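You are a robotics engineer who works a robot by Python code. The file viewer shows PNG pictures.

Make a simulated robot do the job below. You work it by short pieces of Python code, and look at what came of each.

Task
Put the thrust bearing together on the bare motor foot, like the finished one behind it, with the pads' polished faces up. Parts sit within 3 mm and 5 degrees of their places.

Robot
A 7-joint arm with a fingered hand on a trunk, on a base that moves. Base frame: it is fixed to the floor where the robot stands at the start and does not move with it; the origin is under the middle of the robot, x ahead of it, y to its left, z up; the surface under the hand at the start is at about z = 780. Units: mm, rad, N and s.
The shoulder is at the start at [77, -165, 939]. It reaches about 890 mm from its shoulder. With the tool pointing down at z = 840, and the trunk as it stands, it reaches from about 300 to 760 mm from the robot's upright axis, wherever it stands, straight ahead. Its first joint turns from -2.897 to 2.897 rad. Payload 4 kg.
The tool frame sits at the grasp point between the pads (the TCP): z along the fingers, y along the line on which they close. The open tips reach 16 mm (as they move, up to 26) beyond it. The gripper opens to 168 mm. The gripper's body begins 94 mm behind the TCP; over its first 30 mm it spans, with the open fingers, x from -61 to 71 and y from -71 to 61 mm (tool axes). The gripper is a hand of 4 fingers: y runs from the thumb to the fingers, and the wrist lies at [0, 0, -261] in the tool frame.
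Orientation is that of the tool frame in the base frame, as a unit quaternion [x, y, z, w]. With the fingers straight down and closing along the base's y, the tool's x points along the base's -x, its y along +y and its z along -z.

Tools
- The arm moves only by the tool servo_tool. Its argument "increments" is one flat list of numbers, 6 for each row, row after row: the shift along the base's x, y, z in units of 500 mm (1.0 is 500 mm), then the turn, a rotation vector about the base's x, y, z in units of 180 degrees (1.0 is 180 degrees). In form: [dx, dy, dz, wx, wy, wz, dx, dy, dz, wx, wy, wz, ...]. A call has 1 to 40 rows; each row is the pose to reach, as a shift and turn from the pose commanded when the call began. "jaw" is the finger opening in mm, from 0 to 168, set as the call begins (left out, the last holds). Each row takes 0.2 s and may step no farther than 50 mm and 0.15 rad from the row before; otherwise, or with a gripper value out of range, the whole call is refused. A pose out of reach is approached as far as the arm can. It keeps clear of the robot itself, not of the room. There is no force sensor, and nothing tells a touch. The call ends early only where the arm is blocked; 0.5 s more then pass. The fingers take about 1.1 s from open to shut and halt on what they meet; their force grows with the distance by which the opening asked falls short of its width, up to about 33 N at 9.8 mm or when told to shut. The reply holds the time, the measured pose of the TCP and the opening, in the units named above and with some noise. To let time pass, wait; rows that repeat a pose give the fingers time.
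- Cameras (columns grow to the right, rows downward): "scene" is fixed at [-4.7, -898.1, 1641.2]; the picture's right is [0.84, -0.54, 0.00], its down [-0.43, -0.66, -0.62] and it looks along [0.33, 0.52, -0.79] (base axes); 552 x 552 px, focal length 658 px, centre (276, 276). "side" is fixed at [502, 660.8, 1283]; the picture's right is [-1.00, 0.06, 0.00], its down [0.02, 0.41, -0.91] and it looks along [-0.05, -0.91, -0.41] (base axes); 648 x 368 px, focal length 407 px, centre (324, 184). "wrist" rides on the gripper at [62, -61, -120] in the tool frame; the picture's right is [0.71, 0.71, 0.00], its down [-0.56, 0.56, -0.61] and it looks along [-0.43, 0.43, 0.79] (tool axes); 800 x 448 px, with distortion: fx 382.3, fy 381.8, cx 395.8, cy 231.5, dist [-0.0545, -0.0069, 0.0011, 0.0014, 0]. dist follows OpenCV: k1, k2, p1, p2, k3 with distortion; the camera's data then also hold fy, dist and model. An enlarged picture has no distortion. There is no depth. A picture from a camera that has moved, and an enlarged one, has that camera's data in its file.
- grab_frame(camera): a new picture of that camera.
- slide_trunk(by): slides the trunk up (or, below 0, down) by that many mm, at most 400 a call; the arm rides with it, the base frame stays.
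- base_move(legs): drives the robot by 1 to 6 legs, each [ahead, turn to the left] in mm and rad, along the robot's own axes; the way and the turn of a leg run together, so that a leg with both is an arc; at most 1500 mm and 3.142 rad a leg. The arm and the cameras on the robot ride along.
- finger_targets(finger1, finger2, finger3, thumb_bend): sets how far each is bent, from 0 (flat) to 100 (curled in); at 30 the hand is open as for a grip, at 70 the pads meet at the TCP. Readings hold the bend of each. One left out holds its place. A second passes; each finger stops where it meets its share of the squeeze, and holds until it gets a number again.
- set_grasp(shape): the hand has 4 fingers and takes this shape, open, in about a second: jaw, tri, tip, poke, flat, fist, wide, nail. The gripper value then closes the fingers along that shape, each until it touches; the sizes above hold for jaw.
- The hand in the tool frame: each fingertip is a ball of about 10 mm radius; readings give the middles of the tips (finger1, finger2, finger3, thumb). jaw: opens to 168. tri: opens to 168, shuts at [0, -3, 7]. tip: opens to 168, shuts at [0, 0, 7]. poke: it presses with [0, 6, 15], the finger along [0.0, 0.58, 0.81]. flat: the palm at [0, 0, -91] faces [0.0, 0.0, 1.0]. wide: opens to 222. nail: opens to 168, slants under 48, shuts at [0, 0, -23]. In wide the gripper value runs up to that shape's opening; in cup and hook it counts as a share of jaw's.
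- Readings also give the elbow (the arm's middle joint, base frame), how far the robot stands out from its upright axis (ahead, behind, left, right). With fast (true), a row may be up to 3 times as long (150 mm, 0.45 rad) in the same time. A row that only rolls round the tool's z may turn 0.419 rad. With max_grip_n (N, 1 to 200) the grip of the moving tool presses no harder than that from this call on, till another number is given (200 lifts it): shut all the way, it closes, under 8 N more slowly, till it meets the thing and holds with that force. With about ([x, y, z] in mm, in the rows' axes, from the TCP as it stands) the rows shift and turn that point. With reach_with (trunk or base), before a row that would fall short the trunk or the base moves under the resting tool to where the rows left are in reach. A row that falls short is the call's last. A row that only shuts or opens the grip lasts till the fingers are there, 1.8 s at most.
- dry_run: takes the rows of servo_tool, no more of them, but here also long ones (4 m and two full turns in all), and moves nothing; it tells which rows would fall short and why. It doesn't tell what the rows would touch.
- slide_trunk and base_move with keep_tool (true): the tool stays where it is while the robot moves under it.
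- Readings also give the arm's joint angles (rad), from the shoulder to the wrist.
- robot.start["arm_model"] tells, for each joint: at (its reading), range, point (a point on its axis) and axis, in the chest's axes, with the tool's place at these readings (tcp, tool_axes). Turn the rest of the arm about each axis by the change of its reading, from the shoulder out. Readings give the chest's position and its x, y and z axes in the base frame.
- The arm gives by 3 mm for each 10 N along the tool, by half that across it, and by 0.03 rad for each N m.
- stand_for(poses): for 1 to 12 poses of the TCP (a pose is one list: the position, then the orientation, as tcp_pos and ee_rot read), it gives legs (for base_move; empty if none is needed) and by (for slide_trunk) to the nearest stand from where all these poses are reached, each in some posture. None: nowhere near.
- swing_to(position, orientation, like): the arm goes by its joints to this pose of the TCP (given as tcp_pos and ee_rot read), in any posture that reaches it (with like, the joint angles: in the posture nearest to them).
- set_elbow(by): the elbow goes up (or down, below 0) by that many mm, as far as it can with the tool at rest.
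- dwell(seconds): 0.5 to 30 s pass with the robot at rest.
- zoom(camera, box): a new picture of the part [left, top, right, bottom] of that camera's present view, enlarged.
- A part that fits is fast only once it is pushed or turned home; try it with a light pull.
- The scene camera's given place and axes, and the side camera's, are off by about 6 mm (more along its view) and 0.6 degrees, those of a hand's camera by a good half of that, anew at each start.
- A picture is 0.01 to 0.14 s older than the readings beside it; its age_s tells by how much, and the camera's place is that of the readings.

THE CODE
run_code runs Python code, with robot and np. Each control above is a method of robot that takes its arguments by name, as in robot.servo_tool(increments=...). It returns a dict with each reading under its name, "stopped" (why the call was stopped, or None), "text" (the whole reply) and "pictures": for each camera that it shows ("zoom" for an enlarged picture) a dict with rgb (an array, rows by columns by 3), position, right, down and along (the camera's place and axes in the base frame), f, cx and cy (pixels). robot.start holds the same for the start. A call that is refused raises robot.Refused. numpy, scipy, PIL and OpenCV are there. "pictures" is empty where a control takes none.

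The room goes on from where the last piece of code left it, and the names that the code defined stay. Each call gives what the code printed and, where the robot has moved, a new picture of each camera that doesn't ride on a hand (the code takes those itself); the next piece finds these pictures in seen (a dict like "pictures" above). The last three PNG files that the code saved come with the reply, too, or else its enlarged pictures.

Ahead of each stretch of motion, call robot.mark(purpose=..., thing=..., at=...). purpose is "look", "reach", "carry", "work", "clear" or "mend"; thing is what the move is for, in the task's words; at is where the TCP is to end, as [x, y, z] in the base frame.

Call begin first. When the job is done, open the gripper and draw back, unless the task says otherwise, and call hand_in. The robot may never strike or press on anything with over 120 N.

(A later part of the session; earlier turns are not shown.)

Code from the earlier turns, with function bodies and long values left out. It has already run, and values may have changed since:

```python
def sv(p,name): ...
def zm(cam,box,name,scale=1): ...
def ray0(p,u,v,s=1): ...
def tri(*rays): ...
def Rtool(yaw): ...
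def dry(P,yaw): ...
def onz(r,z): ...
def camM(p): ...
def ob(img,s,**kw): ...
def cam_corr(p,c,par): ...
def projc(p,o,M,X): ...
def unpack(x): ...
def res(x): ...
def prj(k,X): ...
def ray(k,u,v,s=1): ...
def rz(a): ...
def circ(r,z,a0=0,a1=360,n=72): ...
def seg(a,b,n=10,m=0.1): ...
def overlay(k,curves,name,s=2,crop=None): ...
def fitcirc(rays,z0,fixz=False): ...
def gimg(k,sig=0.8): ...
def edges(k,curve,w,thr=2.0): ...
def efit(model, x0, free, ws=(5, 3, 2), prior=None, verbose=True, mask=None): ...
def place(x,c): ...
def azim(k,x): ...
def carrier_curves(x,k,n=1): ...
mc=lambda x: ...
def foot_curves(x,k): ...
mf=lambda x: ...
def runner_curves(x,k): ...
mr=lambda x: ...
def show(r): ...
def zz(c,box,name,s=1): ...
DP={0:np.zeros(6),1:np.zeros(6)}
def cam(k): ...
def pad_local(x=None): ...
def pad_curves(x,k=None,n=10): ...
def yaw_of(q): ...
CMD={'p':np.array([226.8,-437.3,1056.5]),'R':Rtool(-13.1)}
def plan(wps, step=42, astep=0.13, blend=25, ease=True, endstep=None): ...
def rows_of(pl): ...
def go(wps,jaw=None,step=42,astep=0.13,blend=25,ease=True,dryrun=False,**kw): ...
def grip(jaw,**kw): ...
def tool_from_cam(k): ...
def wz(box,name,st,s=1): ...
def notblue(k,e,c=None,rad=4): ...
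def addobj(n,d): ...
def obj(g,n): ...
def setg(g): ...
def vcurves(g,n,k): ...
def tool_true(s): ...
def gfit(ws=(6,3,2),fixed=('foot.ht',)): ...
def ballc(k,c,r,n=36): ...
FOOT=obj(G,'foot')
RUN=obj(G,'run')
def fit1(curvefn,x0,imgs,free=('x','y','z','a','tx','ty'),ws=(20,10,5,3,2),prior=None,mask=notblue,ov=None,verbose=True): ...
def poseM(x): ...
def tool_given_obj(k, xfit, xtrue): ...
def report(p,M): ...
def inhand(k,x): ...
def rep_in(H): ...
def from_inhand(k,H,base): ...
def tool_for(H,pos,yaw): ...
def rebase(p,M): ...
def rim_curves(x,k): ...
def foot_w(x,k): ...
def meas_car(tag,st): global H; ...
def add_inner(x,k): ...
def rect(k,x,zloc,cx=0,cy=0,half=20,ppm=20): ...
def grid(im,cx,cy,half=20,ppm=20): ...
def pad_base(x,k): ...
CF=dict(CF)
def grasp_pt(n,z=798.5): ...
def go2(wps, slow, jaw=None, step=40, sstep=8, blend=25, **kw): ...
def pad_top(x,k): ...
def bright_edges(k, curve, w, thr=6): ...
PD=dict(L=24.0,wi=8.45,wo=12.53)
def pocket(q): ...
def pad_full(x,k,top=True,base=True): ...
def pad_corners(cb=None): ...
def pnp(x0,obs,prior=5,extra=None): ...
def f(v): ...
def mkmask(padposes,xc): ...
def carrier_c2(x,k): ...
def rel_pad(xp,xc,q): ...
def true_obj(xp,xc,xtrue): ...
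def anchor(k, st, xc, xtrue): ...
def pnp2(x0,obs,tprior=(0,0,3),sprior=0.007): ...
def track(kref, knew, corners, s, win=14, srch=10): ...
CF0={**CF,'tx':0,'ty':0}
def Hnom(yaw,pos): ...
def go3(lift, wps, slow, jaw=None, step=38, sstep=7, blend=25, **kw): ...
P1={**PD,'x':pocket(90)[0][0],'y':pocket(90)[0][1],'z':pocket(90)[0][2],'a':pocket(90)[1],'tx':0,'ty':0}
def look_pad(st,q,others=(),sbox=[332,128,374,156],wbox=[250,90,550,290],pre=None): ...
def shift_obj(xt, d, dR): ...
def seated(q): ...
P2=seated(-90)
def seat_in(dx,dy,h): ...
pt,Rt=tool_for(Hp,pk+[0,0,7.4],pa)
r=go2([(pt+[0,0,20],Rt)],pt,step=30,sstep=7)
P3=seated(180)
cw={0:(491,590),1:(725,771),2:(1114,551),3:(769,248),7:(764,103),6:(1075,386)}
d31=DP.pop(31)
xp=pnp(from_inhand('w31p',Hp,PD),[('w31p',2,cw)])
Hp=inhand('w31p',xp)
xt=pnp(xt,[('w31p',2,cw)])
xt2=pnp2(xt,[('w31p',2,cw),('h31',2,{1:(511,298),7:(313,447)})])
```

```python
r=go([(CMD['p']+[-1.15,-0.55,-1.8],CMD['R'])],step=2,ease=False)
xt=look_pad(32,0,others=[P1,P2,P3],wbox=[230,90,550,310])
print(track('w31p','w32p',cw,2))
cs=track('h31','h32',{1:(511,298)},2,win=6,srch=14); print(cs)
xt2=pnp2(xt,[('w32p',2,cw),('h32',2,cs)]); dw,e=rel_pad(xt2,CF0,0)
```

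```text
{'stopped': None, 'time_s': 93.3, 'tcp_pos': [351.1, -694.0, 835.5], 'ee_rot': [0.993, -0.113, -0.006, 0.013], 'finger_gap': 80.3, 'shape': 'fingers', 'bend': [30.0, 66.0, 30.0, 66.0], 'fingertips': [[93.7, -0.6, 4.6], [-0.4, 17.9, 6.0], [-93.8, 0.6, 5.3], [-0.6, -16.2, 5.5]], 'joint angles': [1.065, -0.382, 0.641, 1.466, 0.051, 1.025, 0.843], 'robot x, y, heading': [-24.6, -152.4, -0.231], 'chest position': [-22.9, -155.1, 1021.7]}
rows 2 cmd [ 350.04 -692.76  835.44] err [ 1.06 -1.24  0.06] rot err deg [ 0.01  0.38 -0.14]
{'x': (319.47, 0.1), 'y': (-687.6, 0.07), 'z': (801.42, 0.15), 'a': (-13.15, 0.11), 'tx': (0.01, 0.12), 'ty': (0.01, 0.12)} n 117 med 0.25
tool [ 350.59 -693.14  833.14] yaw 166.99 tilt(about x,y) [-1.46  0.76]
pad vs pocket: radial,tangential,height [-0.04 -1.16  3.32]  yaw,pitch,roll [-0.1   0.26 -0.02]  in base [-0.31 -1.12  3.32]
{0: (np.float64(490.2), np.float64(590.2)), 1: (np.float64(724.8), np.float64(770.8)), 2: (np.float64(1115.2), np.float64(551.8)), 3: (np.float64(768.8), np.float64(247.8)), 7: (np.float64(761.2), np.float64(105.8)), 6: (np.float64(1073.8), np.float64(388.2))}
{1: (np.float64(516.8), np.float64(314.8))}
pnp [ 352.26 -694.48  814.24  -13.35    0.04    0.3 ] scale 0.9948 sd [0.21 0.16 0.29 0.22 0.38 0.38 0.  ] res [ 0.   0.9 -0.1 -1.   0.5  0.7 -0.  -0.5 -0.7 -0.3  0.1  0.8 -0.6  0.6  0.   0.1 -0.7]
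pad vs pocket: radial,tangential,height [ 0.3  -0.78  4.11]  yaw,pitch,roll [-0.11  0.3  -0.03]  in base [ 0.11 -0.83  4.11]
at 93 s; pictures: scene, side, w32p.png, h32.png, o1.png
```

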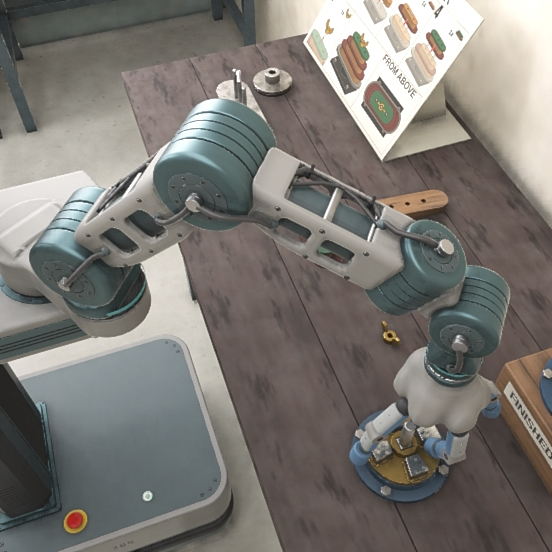

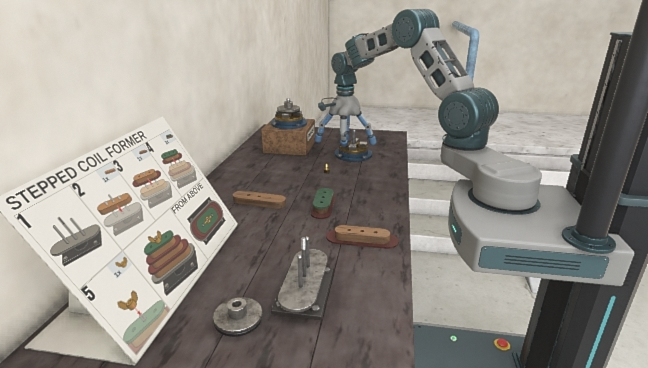

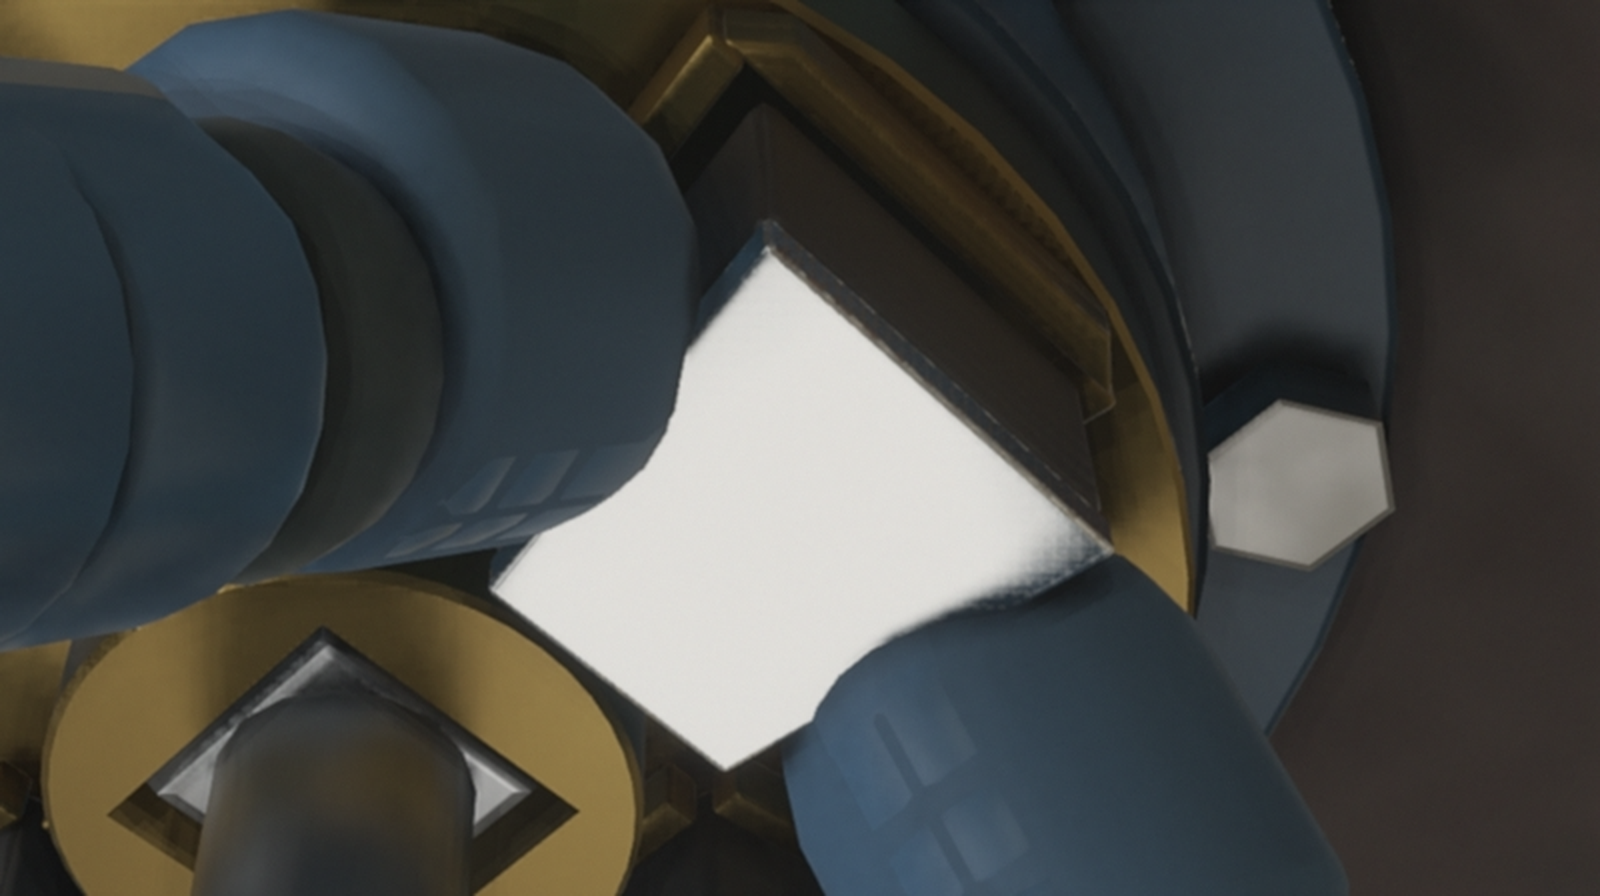

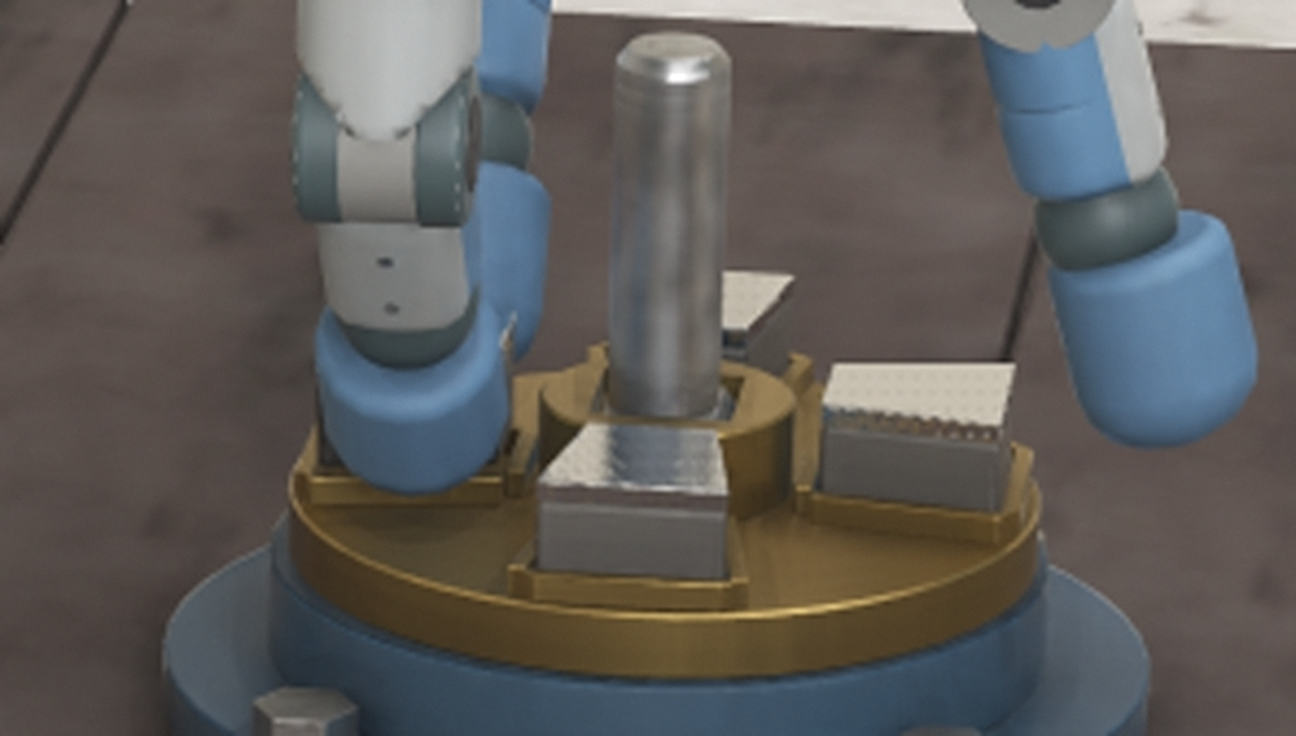

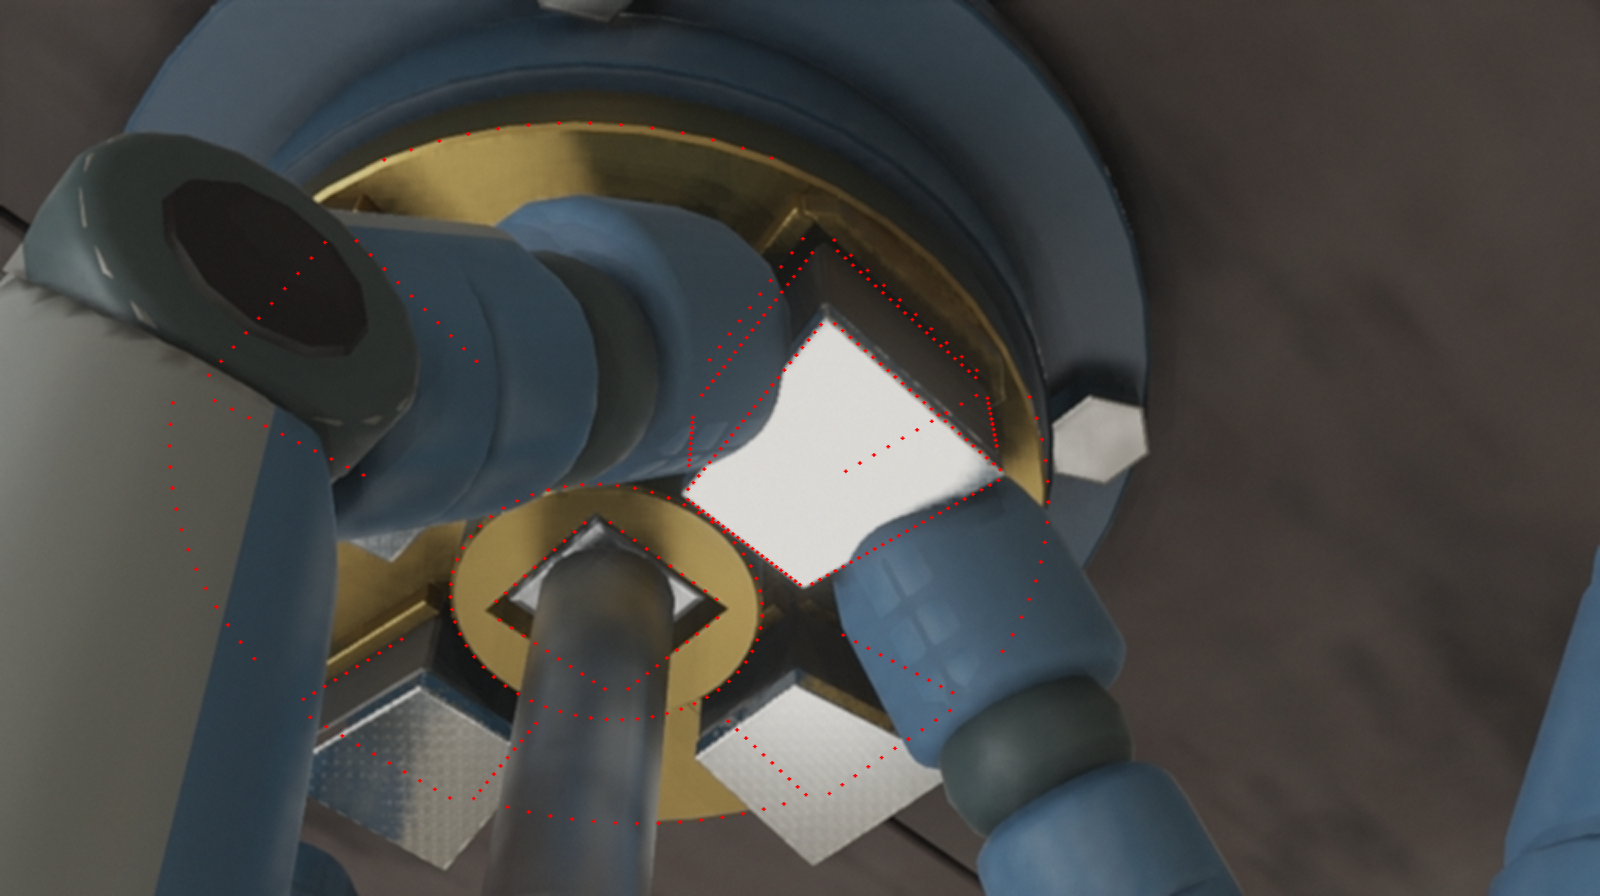

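```python
r=seat_in(-0.2,0.62,4.1)
xt=look_pad(33,0,others=[P1,P2,P3],wbox=[230,90,550,310])
print(track('w32p','w33p',cw,2))
```

```text
{'stopped': None, 'time_s': 94.4, 'tcp_pos': [350.7, -691.7, 830.2], 'ee_rot': [0.993, -0.113, -0.006, 0.013], 'finger_gap': 80.3, 'shape': 'fingers', 'bend': [30.0, 66.0, 30.0, 66.0], 'fingertips': [[93.7, -0.6, 4.6], [-0.4, 17.9, 6.0], [-93.8, 0.6, 5.3], [-0.6, -16.2, 5.5]], 'joint angles': [1.065, -0.384, 0.642, 1.477, 0.051, 1.011, 0.846], 'robot x, y, heading': [-24.6, -152.4, -0.231], 'chest position': [-22.9, -155.1, 1021.7]}
err [ 0.86  0.44 -1.14]
{'x': (319.38, 0.18), 'y': (-685.75, 0.16), 'z': (801.92, 0.18), 'a': (-13.25, 0.33), 'tx': (-0.38, 0.36), 'ty': (0.9, 0.37)} n 142 med 0.42
tool [ 349.91 -691.91  829.61] yaw 167.04 tilt(about x,y) [-0.98 -0.13]
pad vs pocket: radial,tangential,height [-0.72  0.11 -0.2 ]  yaw,pitch,roll [-0.03 -0.49  0.64]  in base [-0.68  0.28 -0.2 ]
{0: (np.float64(490.8), np.float64(590.2)), 1: (np.float64(725.8), np.float64(770.8)), 2: (np.float64(1115.2), np.float64(551.8)), 3: (np.float64(769.8), np.float64(248.8)), 7: (np.float64(777.8), np.float64(123.8)), 6: (np.float64(1088.2), np.float64(406.8))}
at 94 s; pictures: scene, side, w33p.png, h33.png, o1.png
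```

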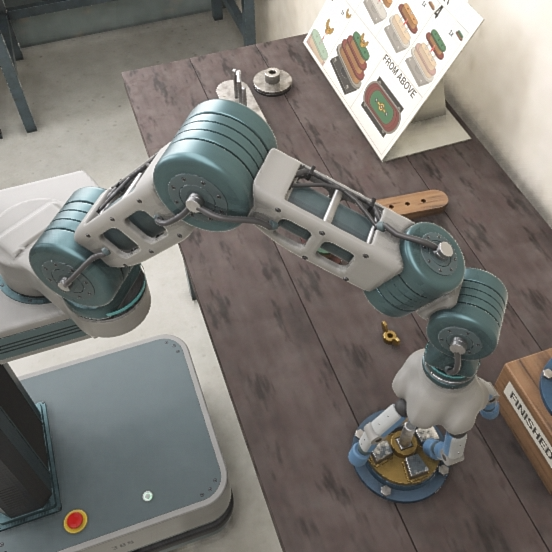

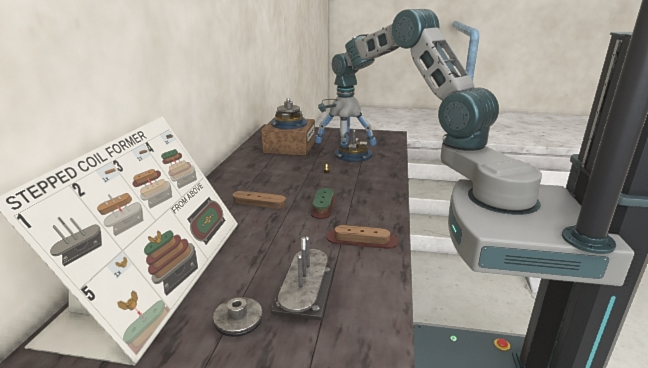

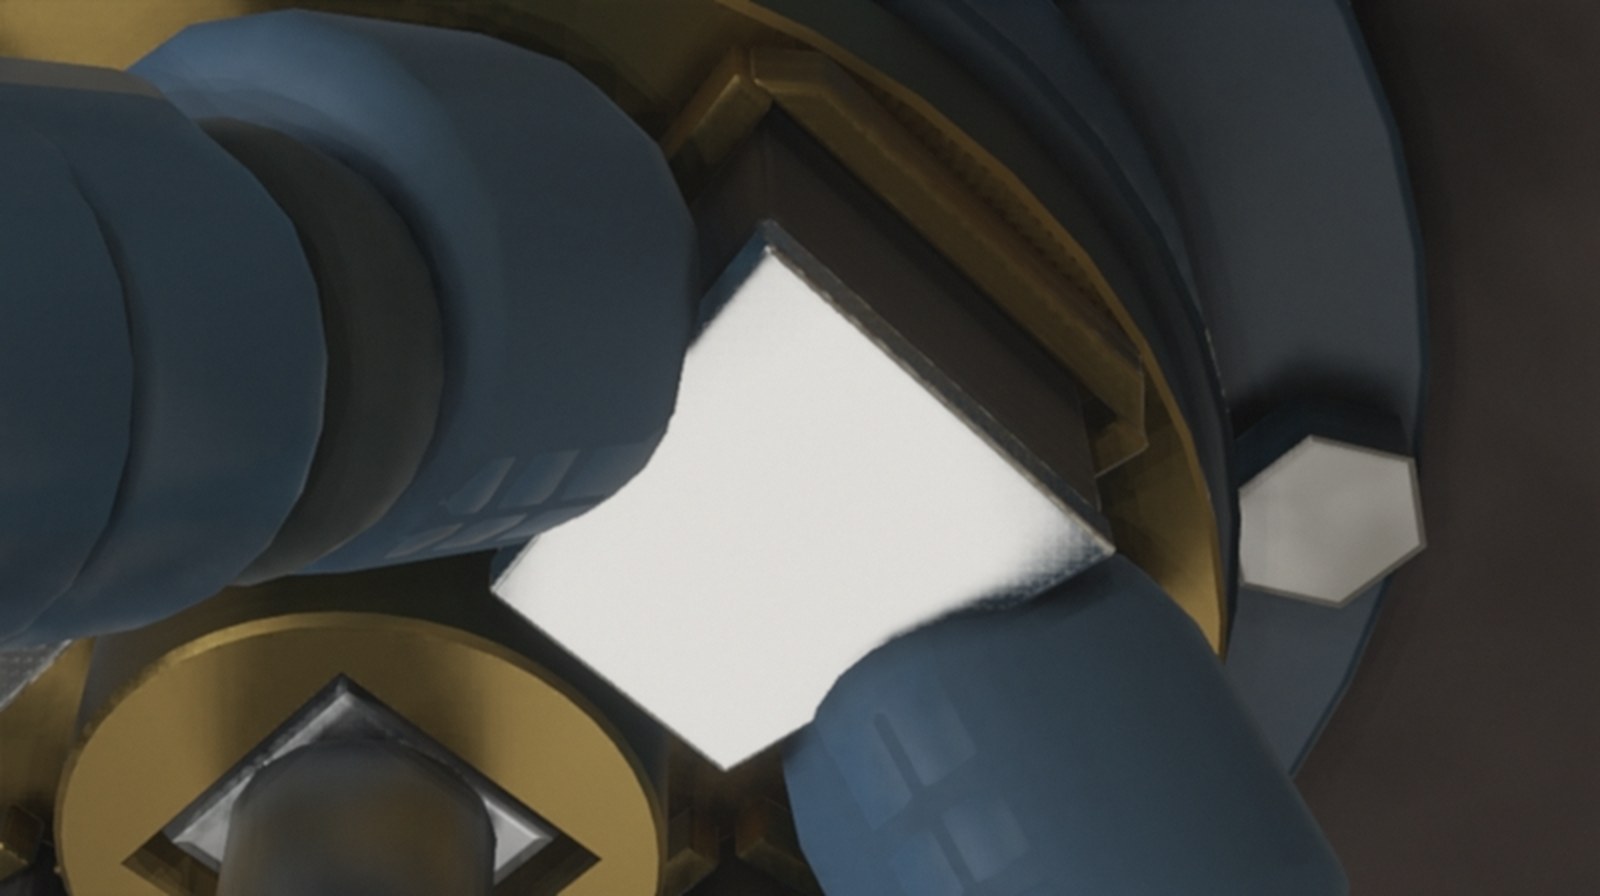

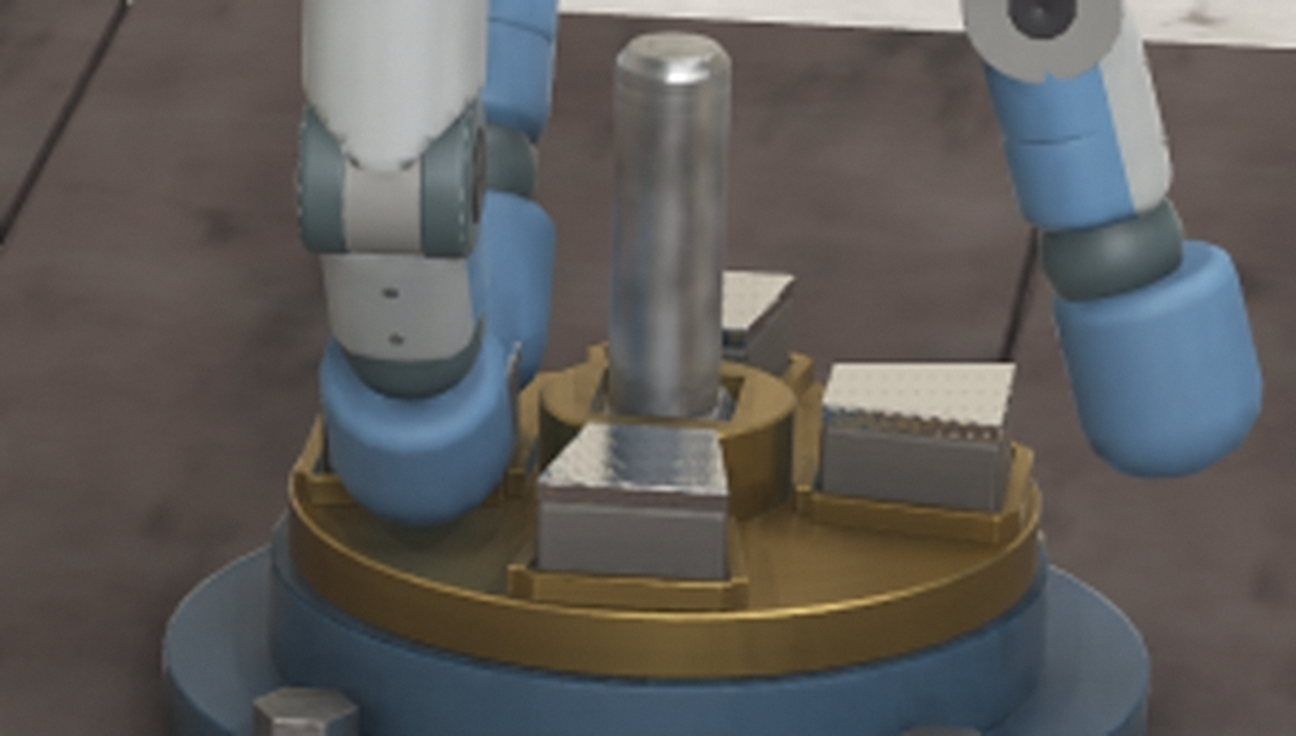

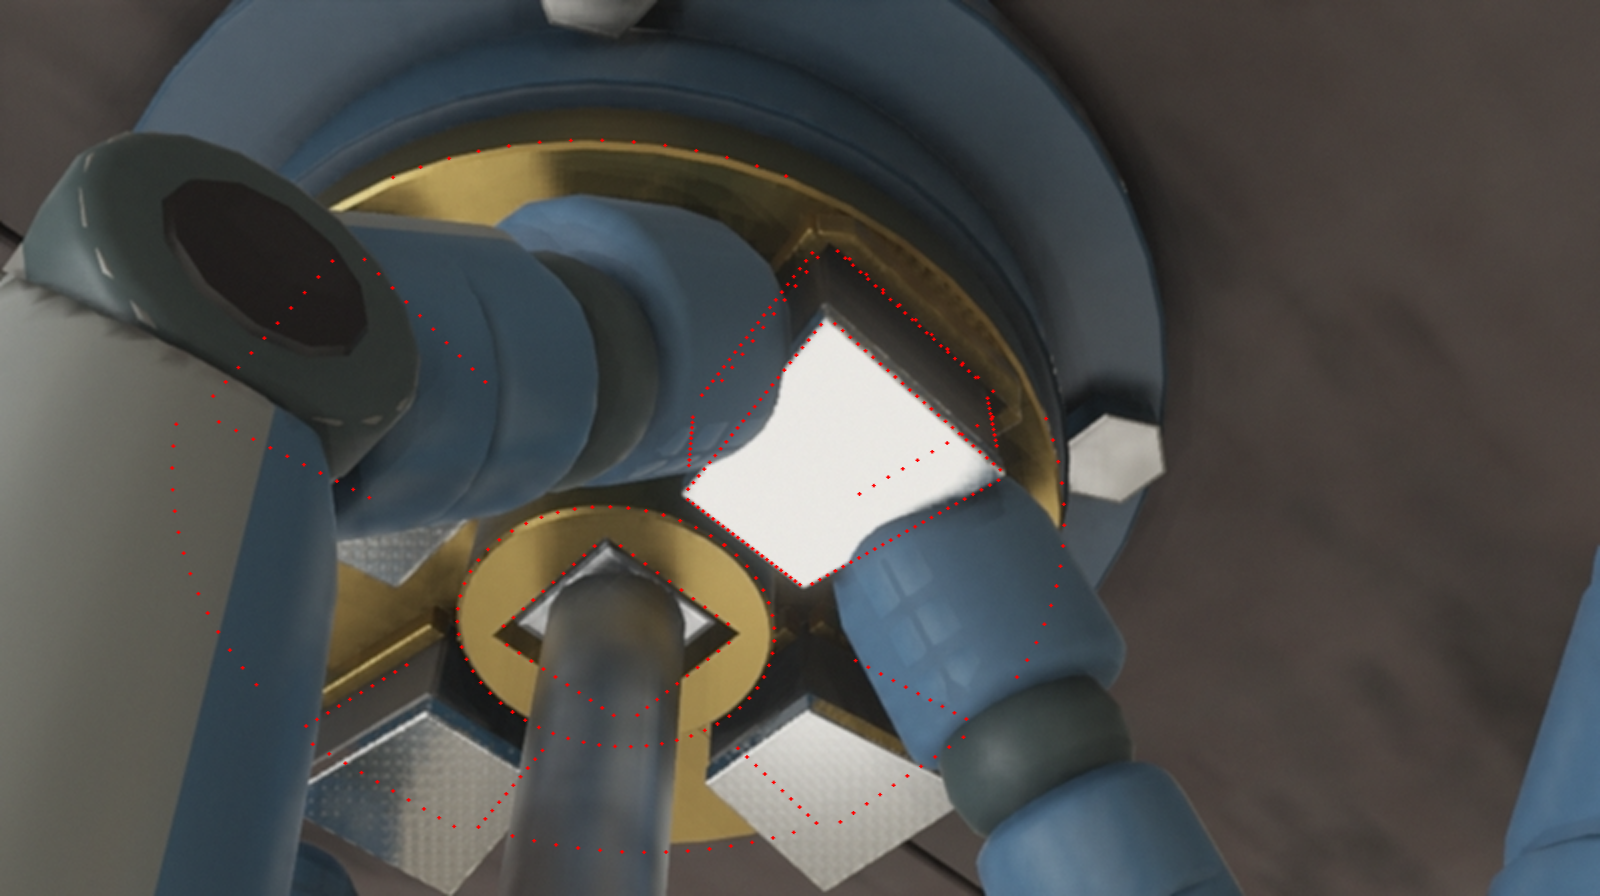

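```python
robot.mark(purpose='clear',thing='fourth pad',at=[350,-692,905])
r=robot.finger_targets(finger2=56,thumb_bend=56); show(r)
wz([320,135,480,250],'w34p',34,2)
```

```text
{'stopped': None, 'time_s': 95.7, 'tcp_pos': [350.8, -691.6, 830.5], 'ee_rot': [0.993, -0.113, -0.005, 0.013], 'finger_gap': 92.4, 'shape': 'fingers', 'bend': [25.0, 60.0, 24.0, 56.0], 'fingertips': [[100.3, 0.6, 4.1], [0.3, 30.2, 6.6], [-101.7, 0.3, 3.4], [-0.5, -38.3, 7.0]], 'joint angles': [1.065, -0.384, 0.642, 1.477, 0.051, 1.011, 0.846], 'robot x, y, heading': [-24.6, -152.4, -0.23], 'chest position': [-22.9, -155.0, 1021.7]}
at 96 s; pictures: scene, side, w34p.png
```

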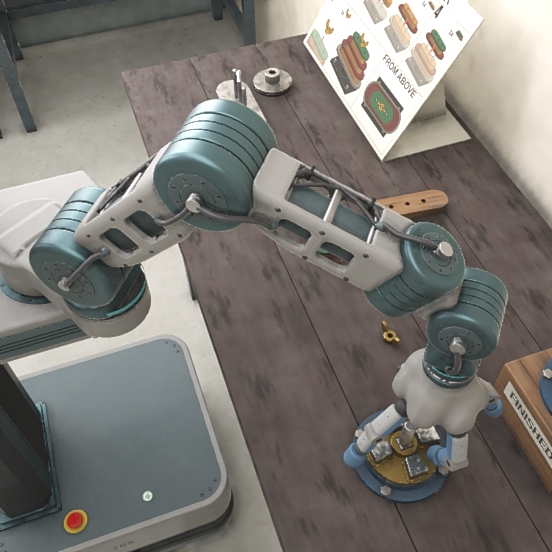

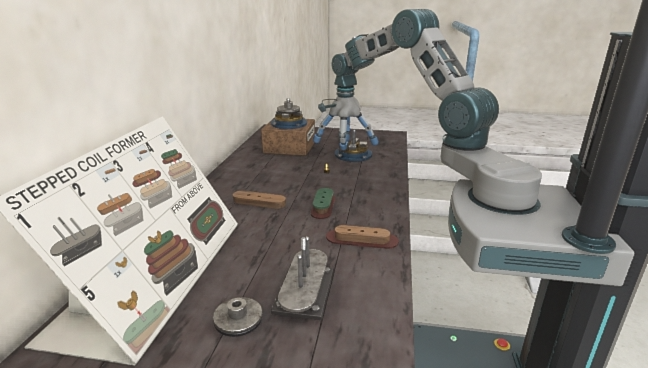

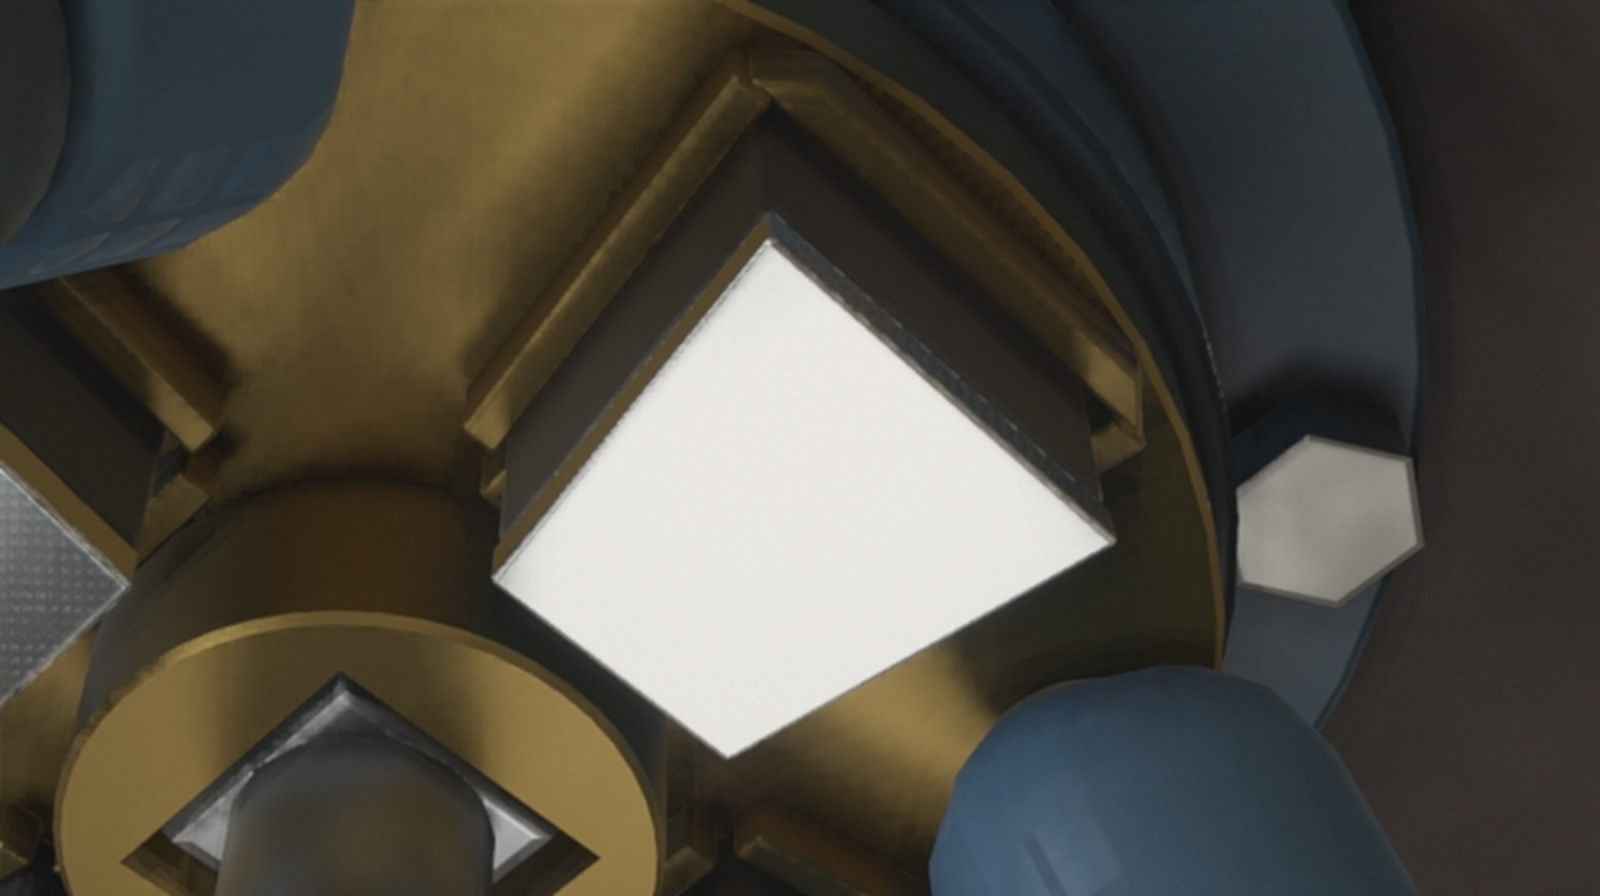

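```python
R0=CMD['R']
r=go([(CMD['p']+[0,0,20],R0),(CMD['p']+[0,0,76],R0),([365,-650,915],Rtool(-190))],step=38,blend=20)
g=np.array([RUN['x'],RUN['y'],812.0])
robot.mark(purpose='reach',thing='runner',at=list(map(float,g)))
wps=[([590,-20,918],Rtool(-153)),(g+[0,0,80],Rtool(-148)),(g+[0,0,32],Rtool(-148))]
go(wps,dryrun=True)
r=go2(wps,g,jaw=52,step=46,sstep=10)
wz([280,120,520,300],'w35',35,1.5)
def runner_c2(x,k): return runner_curves(x,k)[:3]
x=fit1(runner_c2,RUN,['w35'],free=('x','y','z'),ws=(25,12,4,2),ov='o1')
Hr=inhand('w35',x); rep_in(Hr)
zz('scene',[365,400,445,490],'cc',1.5); zz('side',[332,128,374,156],'cs',2)
for q in (90,-90,180,0):
    xx=fit1(pad_top,seated(q),['cc'],free=('x','y','a'),ws=(5,3,2),mask=None); rel_pad(xx,CF0,q)
```

```text
{'stopped': None, 'time_s': 97.3, 'tcp_pos': [364.5, -650.3, 913.2], 'ee_rot': [0.996, -0.087, -0.001, 0.0], 'finger_gap': 92.5, 'shape': 'fingers', 'bend': [25.0, 56.0, 24.0, 56.0], 'fingertips': [[100.3, 0.6, 4.1], [0.1, 40.5, 7.1], [-101.7, 0.3, 3.4], [-0.5, -38.3, 7.0]], 'joint angles': [1.018, -0.384, 0.438, 1.496, 0.007, 1.208, 0.876], 'robot x, y, heading': [-24.6, -152.4, -0.23], 'chest position': [-22.9, -154.9, 1021.7]}
rows 5 cmd [ 365. -650.  915.] err [-0.5 -0.3 -1.8] rot err deg [0.01 0.11 0.02]
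22 every row is in reach
fingertips at the last pose, as now bent (base frame): [[704.0, 160.0, 839.0], [640.0, 74.0, 837.0], [532.0, 53.0, 841.0], [599.0, 139.0, 837.0]]
{'stopped': None, 'time_s': 102.7, 'tcp_pos': [619.8, 106.4, 810.9], 'ee_rot': [0.961, 0.276, -0.002, 0.001], 'finger_gap': 53.0, 'shape': 'jaw', 'bend': [57.0, 58.0, 58.0, 57.0], 'fingertips': [[35.9, -0.4, 7.0], [-0.6, 34.7, 6.9], [-36.1, -0.5, 7.1], [-0.2, -35.8, 6.6]], 'joint angles': [-0.183, -0.642, 0.909, 1.077, 0.003, 1.157, 1.606], 'robot x, y, heading': [-24.6, -152.4, -0.231], 'chest position': [-22.5, -156.5, 1022.4]}
rows 25 cmd [618.64 107.05 812.  ] err [ 1.16 -0.65 -1.1 ] rot err deg [-0.17  0.19  0.05]
{'x': (617.52, 0.05), 'y': (106.35, 0.14), 'z': (780.61, 0.21)} n 102 med 0.43
in hand (upright axes): pos [  0.45   0.56 -31.5 ] euler zyx [148.09   0.13  -0.07]
{'x': (327.66, 0.04), 'y': (-653.35, 0.04), 'a': (76.6, 0.27)} n 96 med 0.0
pad vs pocket: radial,tangential,height [0.67 0.11 0.  ]  yaw,pitch,roll [-0.17  0.   -0.  ]  in base [0.05 0.68 0.  ]
{'x': (312.55, 0.04), 'y': (-717.98, 0.03), 'a': (-103.53, 0.26)} n 96 med 0.04
pad vs pocket: radial,tangential,height [-0.21 -0.02  0.  ]  yaw,pitch,roll [-0.3  0.  -0. ]  in base [0.02 0.21 0.  ]
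{'x': (287.95, 0.03), 'y': (-678.05, 0.04), 'a': (166.95, 0.27)} n 96 med 0.01
pad vs pocket: radial,tangential,height [ 0.16 -0.5   0.  ]  yaw,pitch,roll [ 0.19  0.   -0.  ]  in base [-0.04  0.52  0.  ]
{'x': (352.43, 0.04), 'y': (-693.08, 0.04), 'a': (-13.17, 0.27)} n 96 med 0.01
pad vs pocket: radial,tangential,height [0.15 0.62 0.  ]  yaw,pitch,roll [ 0.06  0.   -0.  ]  in base [0.28 0.57 0.  ]
at 103 s; pictures: scene, side, o1.png, cc.png, cs.png
```

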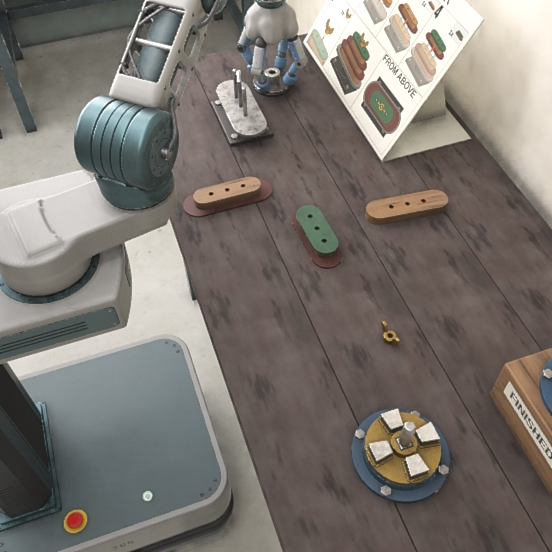

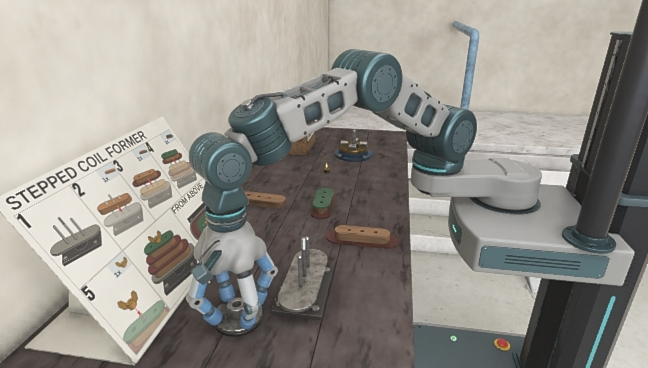

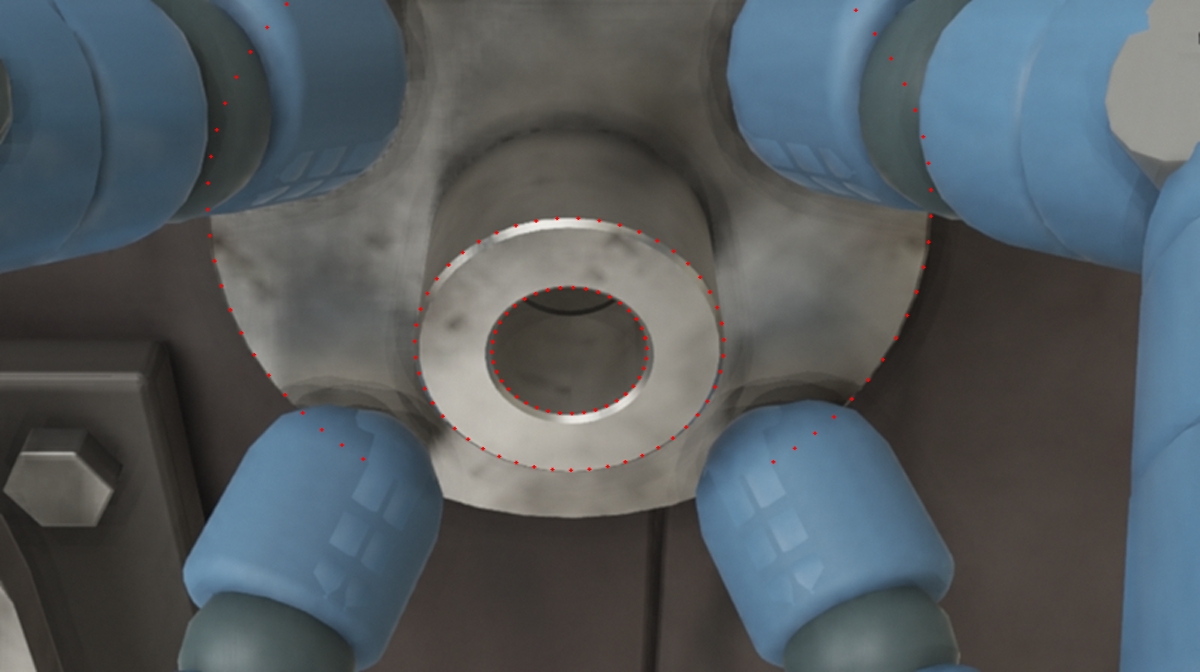

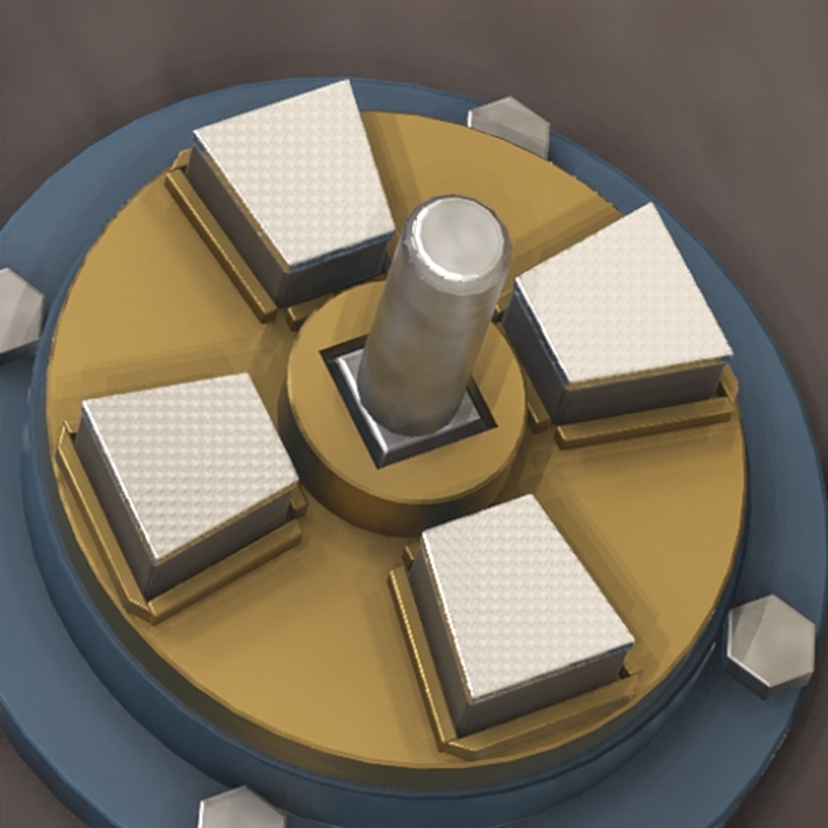

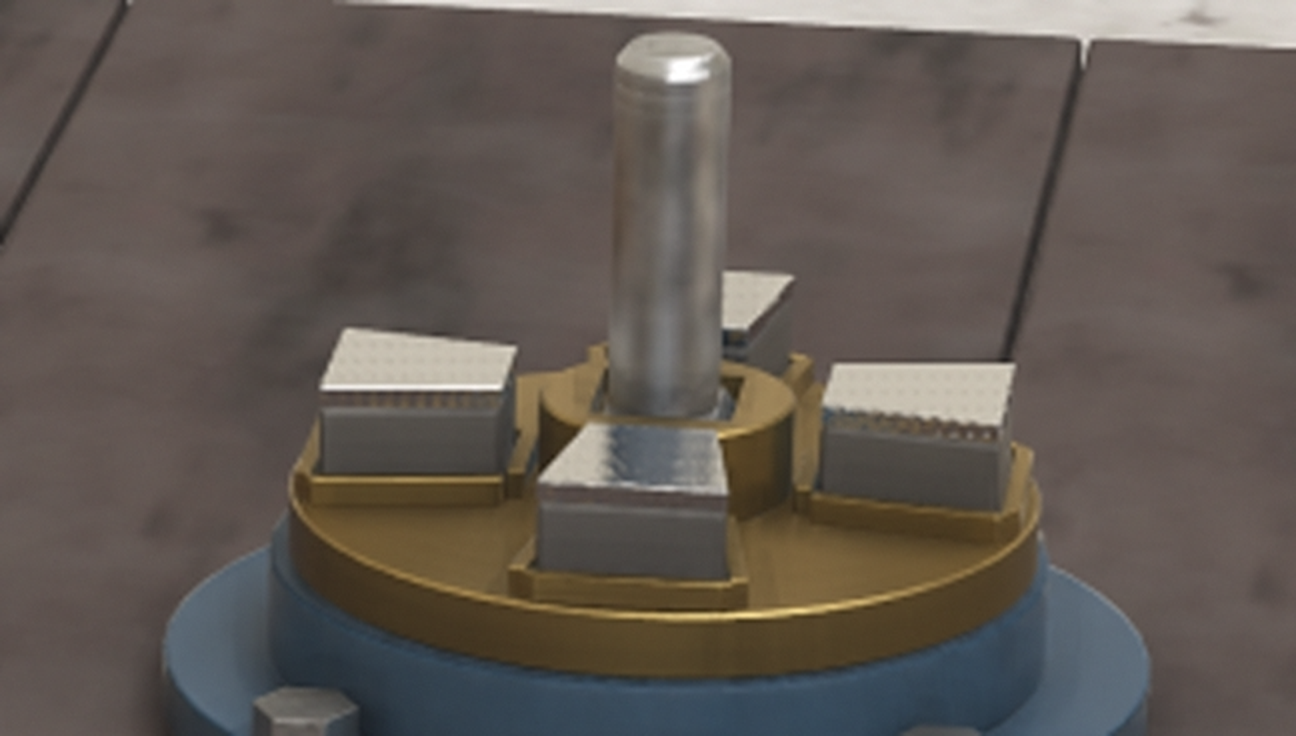

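```python
r=go([(CMD['p']+[-0.1,-0.6,0.6],CMD['R'])],jaw=0,max_grip_n=25)
Hr=Hnom(148,[0,0.3,-32.0])
F=np.array([FOOT['x'],FOOT['y'],0])
CMD['p']=CMD['p']+[0.3,0,-2.5]   # expected sag under the load
pt,Rt=tool_for(Hr,F+[0,0,878],0); print(pt,yaw_of(Rt.as_quat()))
robot.mark(purpose='carry',thing='runner',at=[float(pt[0]),float(pt[1]),858.0])
R0=CMD['R']
r=go3([1,4,11],[(CMD['p']+[0,0,75],R0),([585,-30,930],R0),([pt[0],pt[1],930],Rt),(pt+[0,0,12],Rt)],pt,blend=30,step=42,sstep=5)
wz([200,0,600,330],'w36',36,1.5)
zz('side',[325,110,385,160],'h36',2); zz('scene',[355,385,455,495],'c36',1.5)
```

```text
{'stopped': None, 'time_s': 105.3, 'tcp_pos': [618.7, 106.4, 812.8], 'ee_rot': [0.961, 0.276, -0.002, 0.001], 'finger_gap': 30.0, 'shape': 'jaw', 'bend': [64.0, 64.0, 64.0, 62.0], 'fingertips': [[21.9, -0.4, 6.1], [0.2, 21.9, 5.5], [-21.4, 0.1, 5.7], [1.3, -21.8, 5.5]], 'joint angles': [-0.182, -0.644, 0.904, 1.08, 0.005, 1.157, 1.604], 'robot x, y, heading': [-24.6, -152.4, -0.23], 'chest position': [-22.1, -156.3, 1022.4]}
rows 1 cmd [618.54 106.45 812.6 ] err [ 0.16 -0.05  0.2 ] rot err deg [-0.17  0.19  0.05]
[ 320.47 -685.54  910.  ] -148.0
{'stopped': None, 'time_s': 112.4, 'tcp_pos': [321.6, -686.1, 912.8], 'ee_rot': [0.961, 0.276, -0.002, 0.001], 'finger_gap': 30.0, 'shape': 'jaw', 'bend': [64.0, 64.0, 65.0, 62.0], 'fingertips': [[21.9, -0.4, 6.1], [-0.7, 20.4, 6.0], [-20.7, -0.2, 5.6], [1.3, -21.8, 5.5]], 'joint angles': [1.147, -0.428, 0.48, 1.436, 0.003, 1.223, 0.061], 'robot x, y, heading': [-24.6, -152.4, -0.23], 'chest position': [-23.4, -157.2, 1021.2]}
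rows 30 cmd [ 320.47 -685.54  910.  ] err [ 1.13 -0.56  2.8 ] rot err deg [-0.17  0.19  0.05]
at 112 s; pictures: scene, side, w36.png, h36.png, c36.png
```

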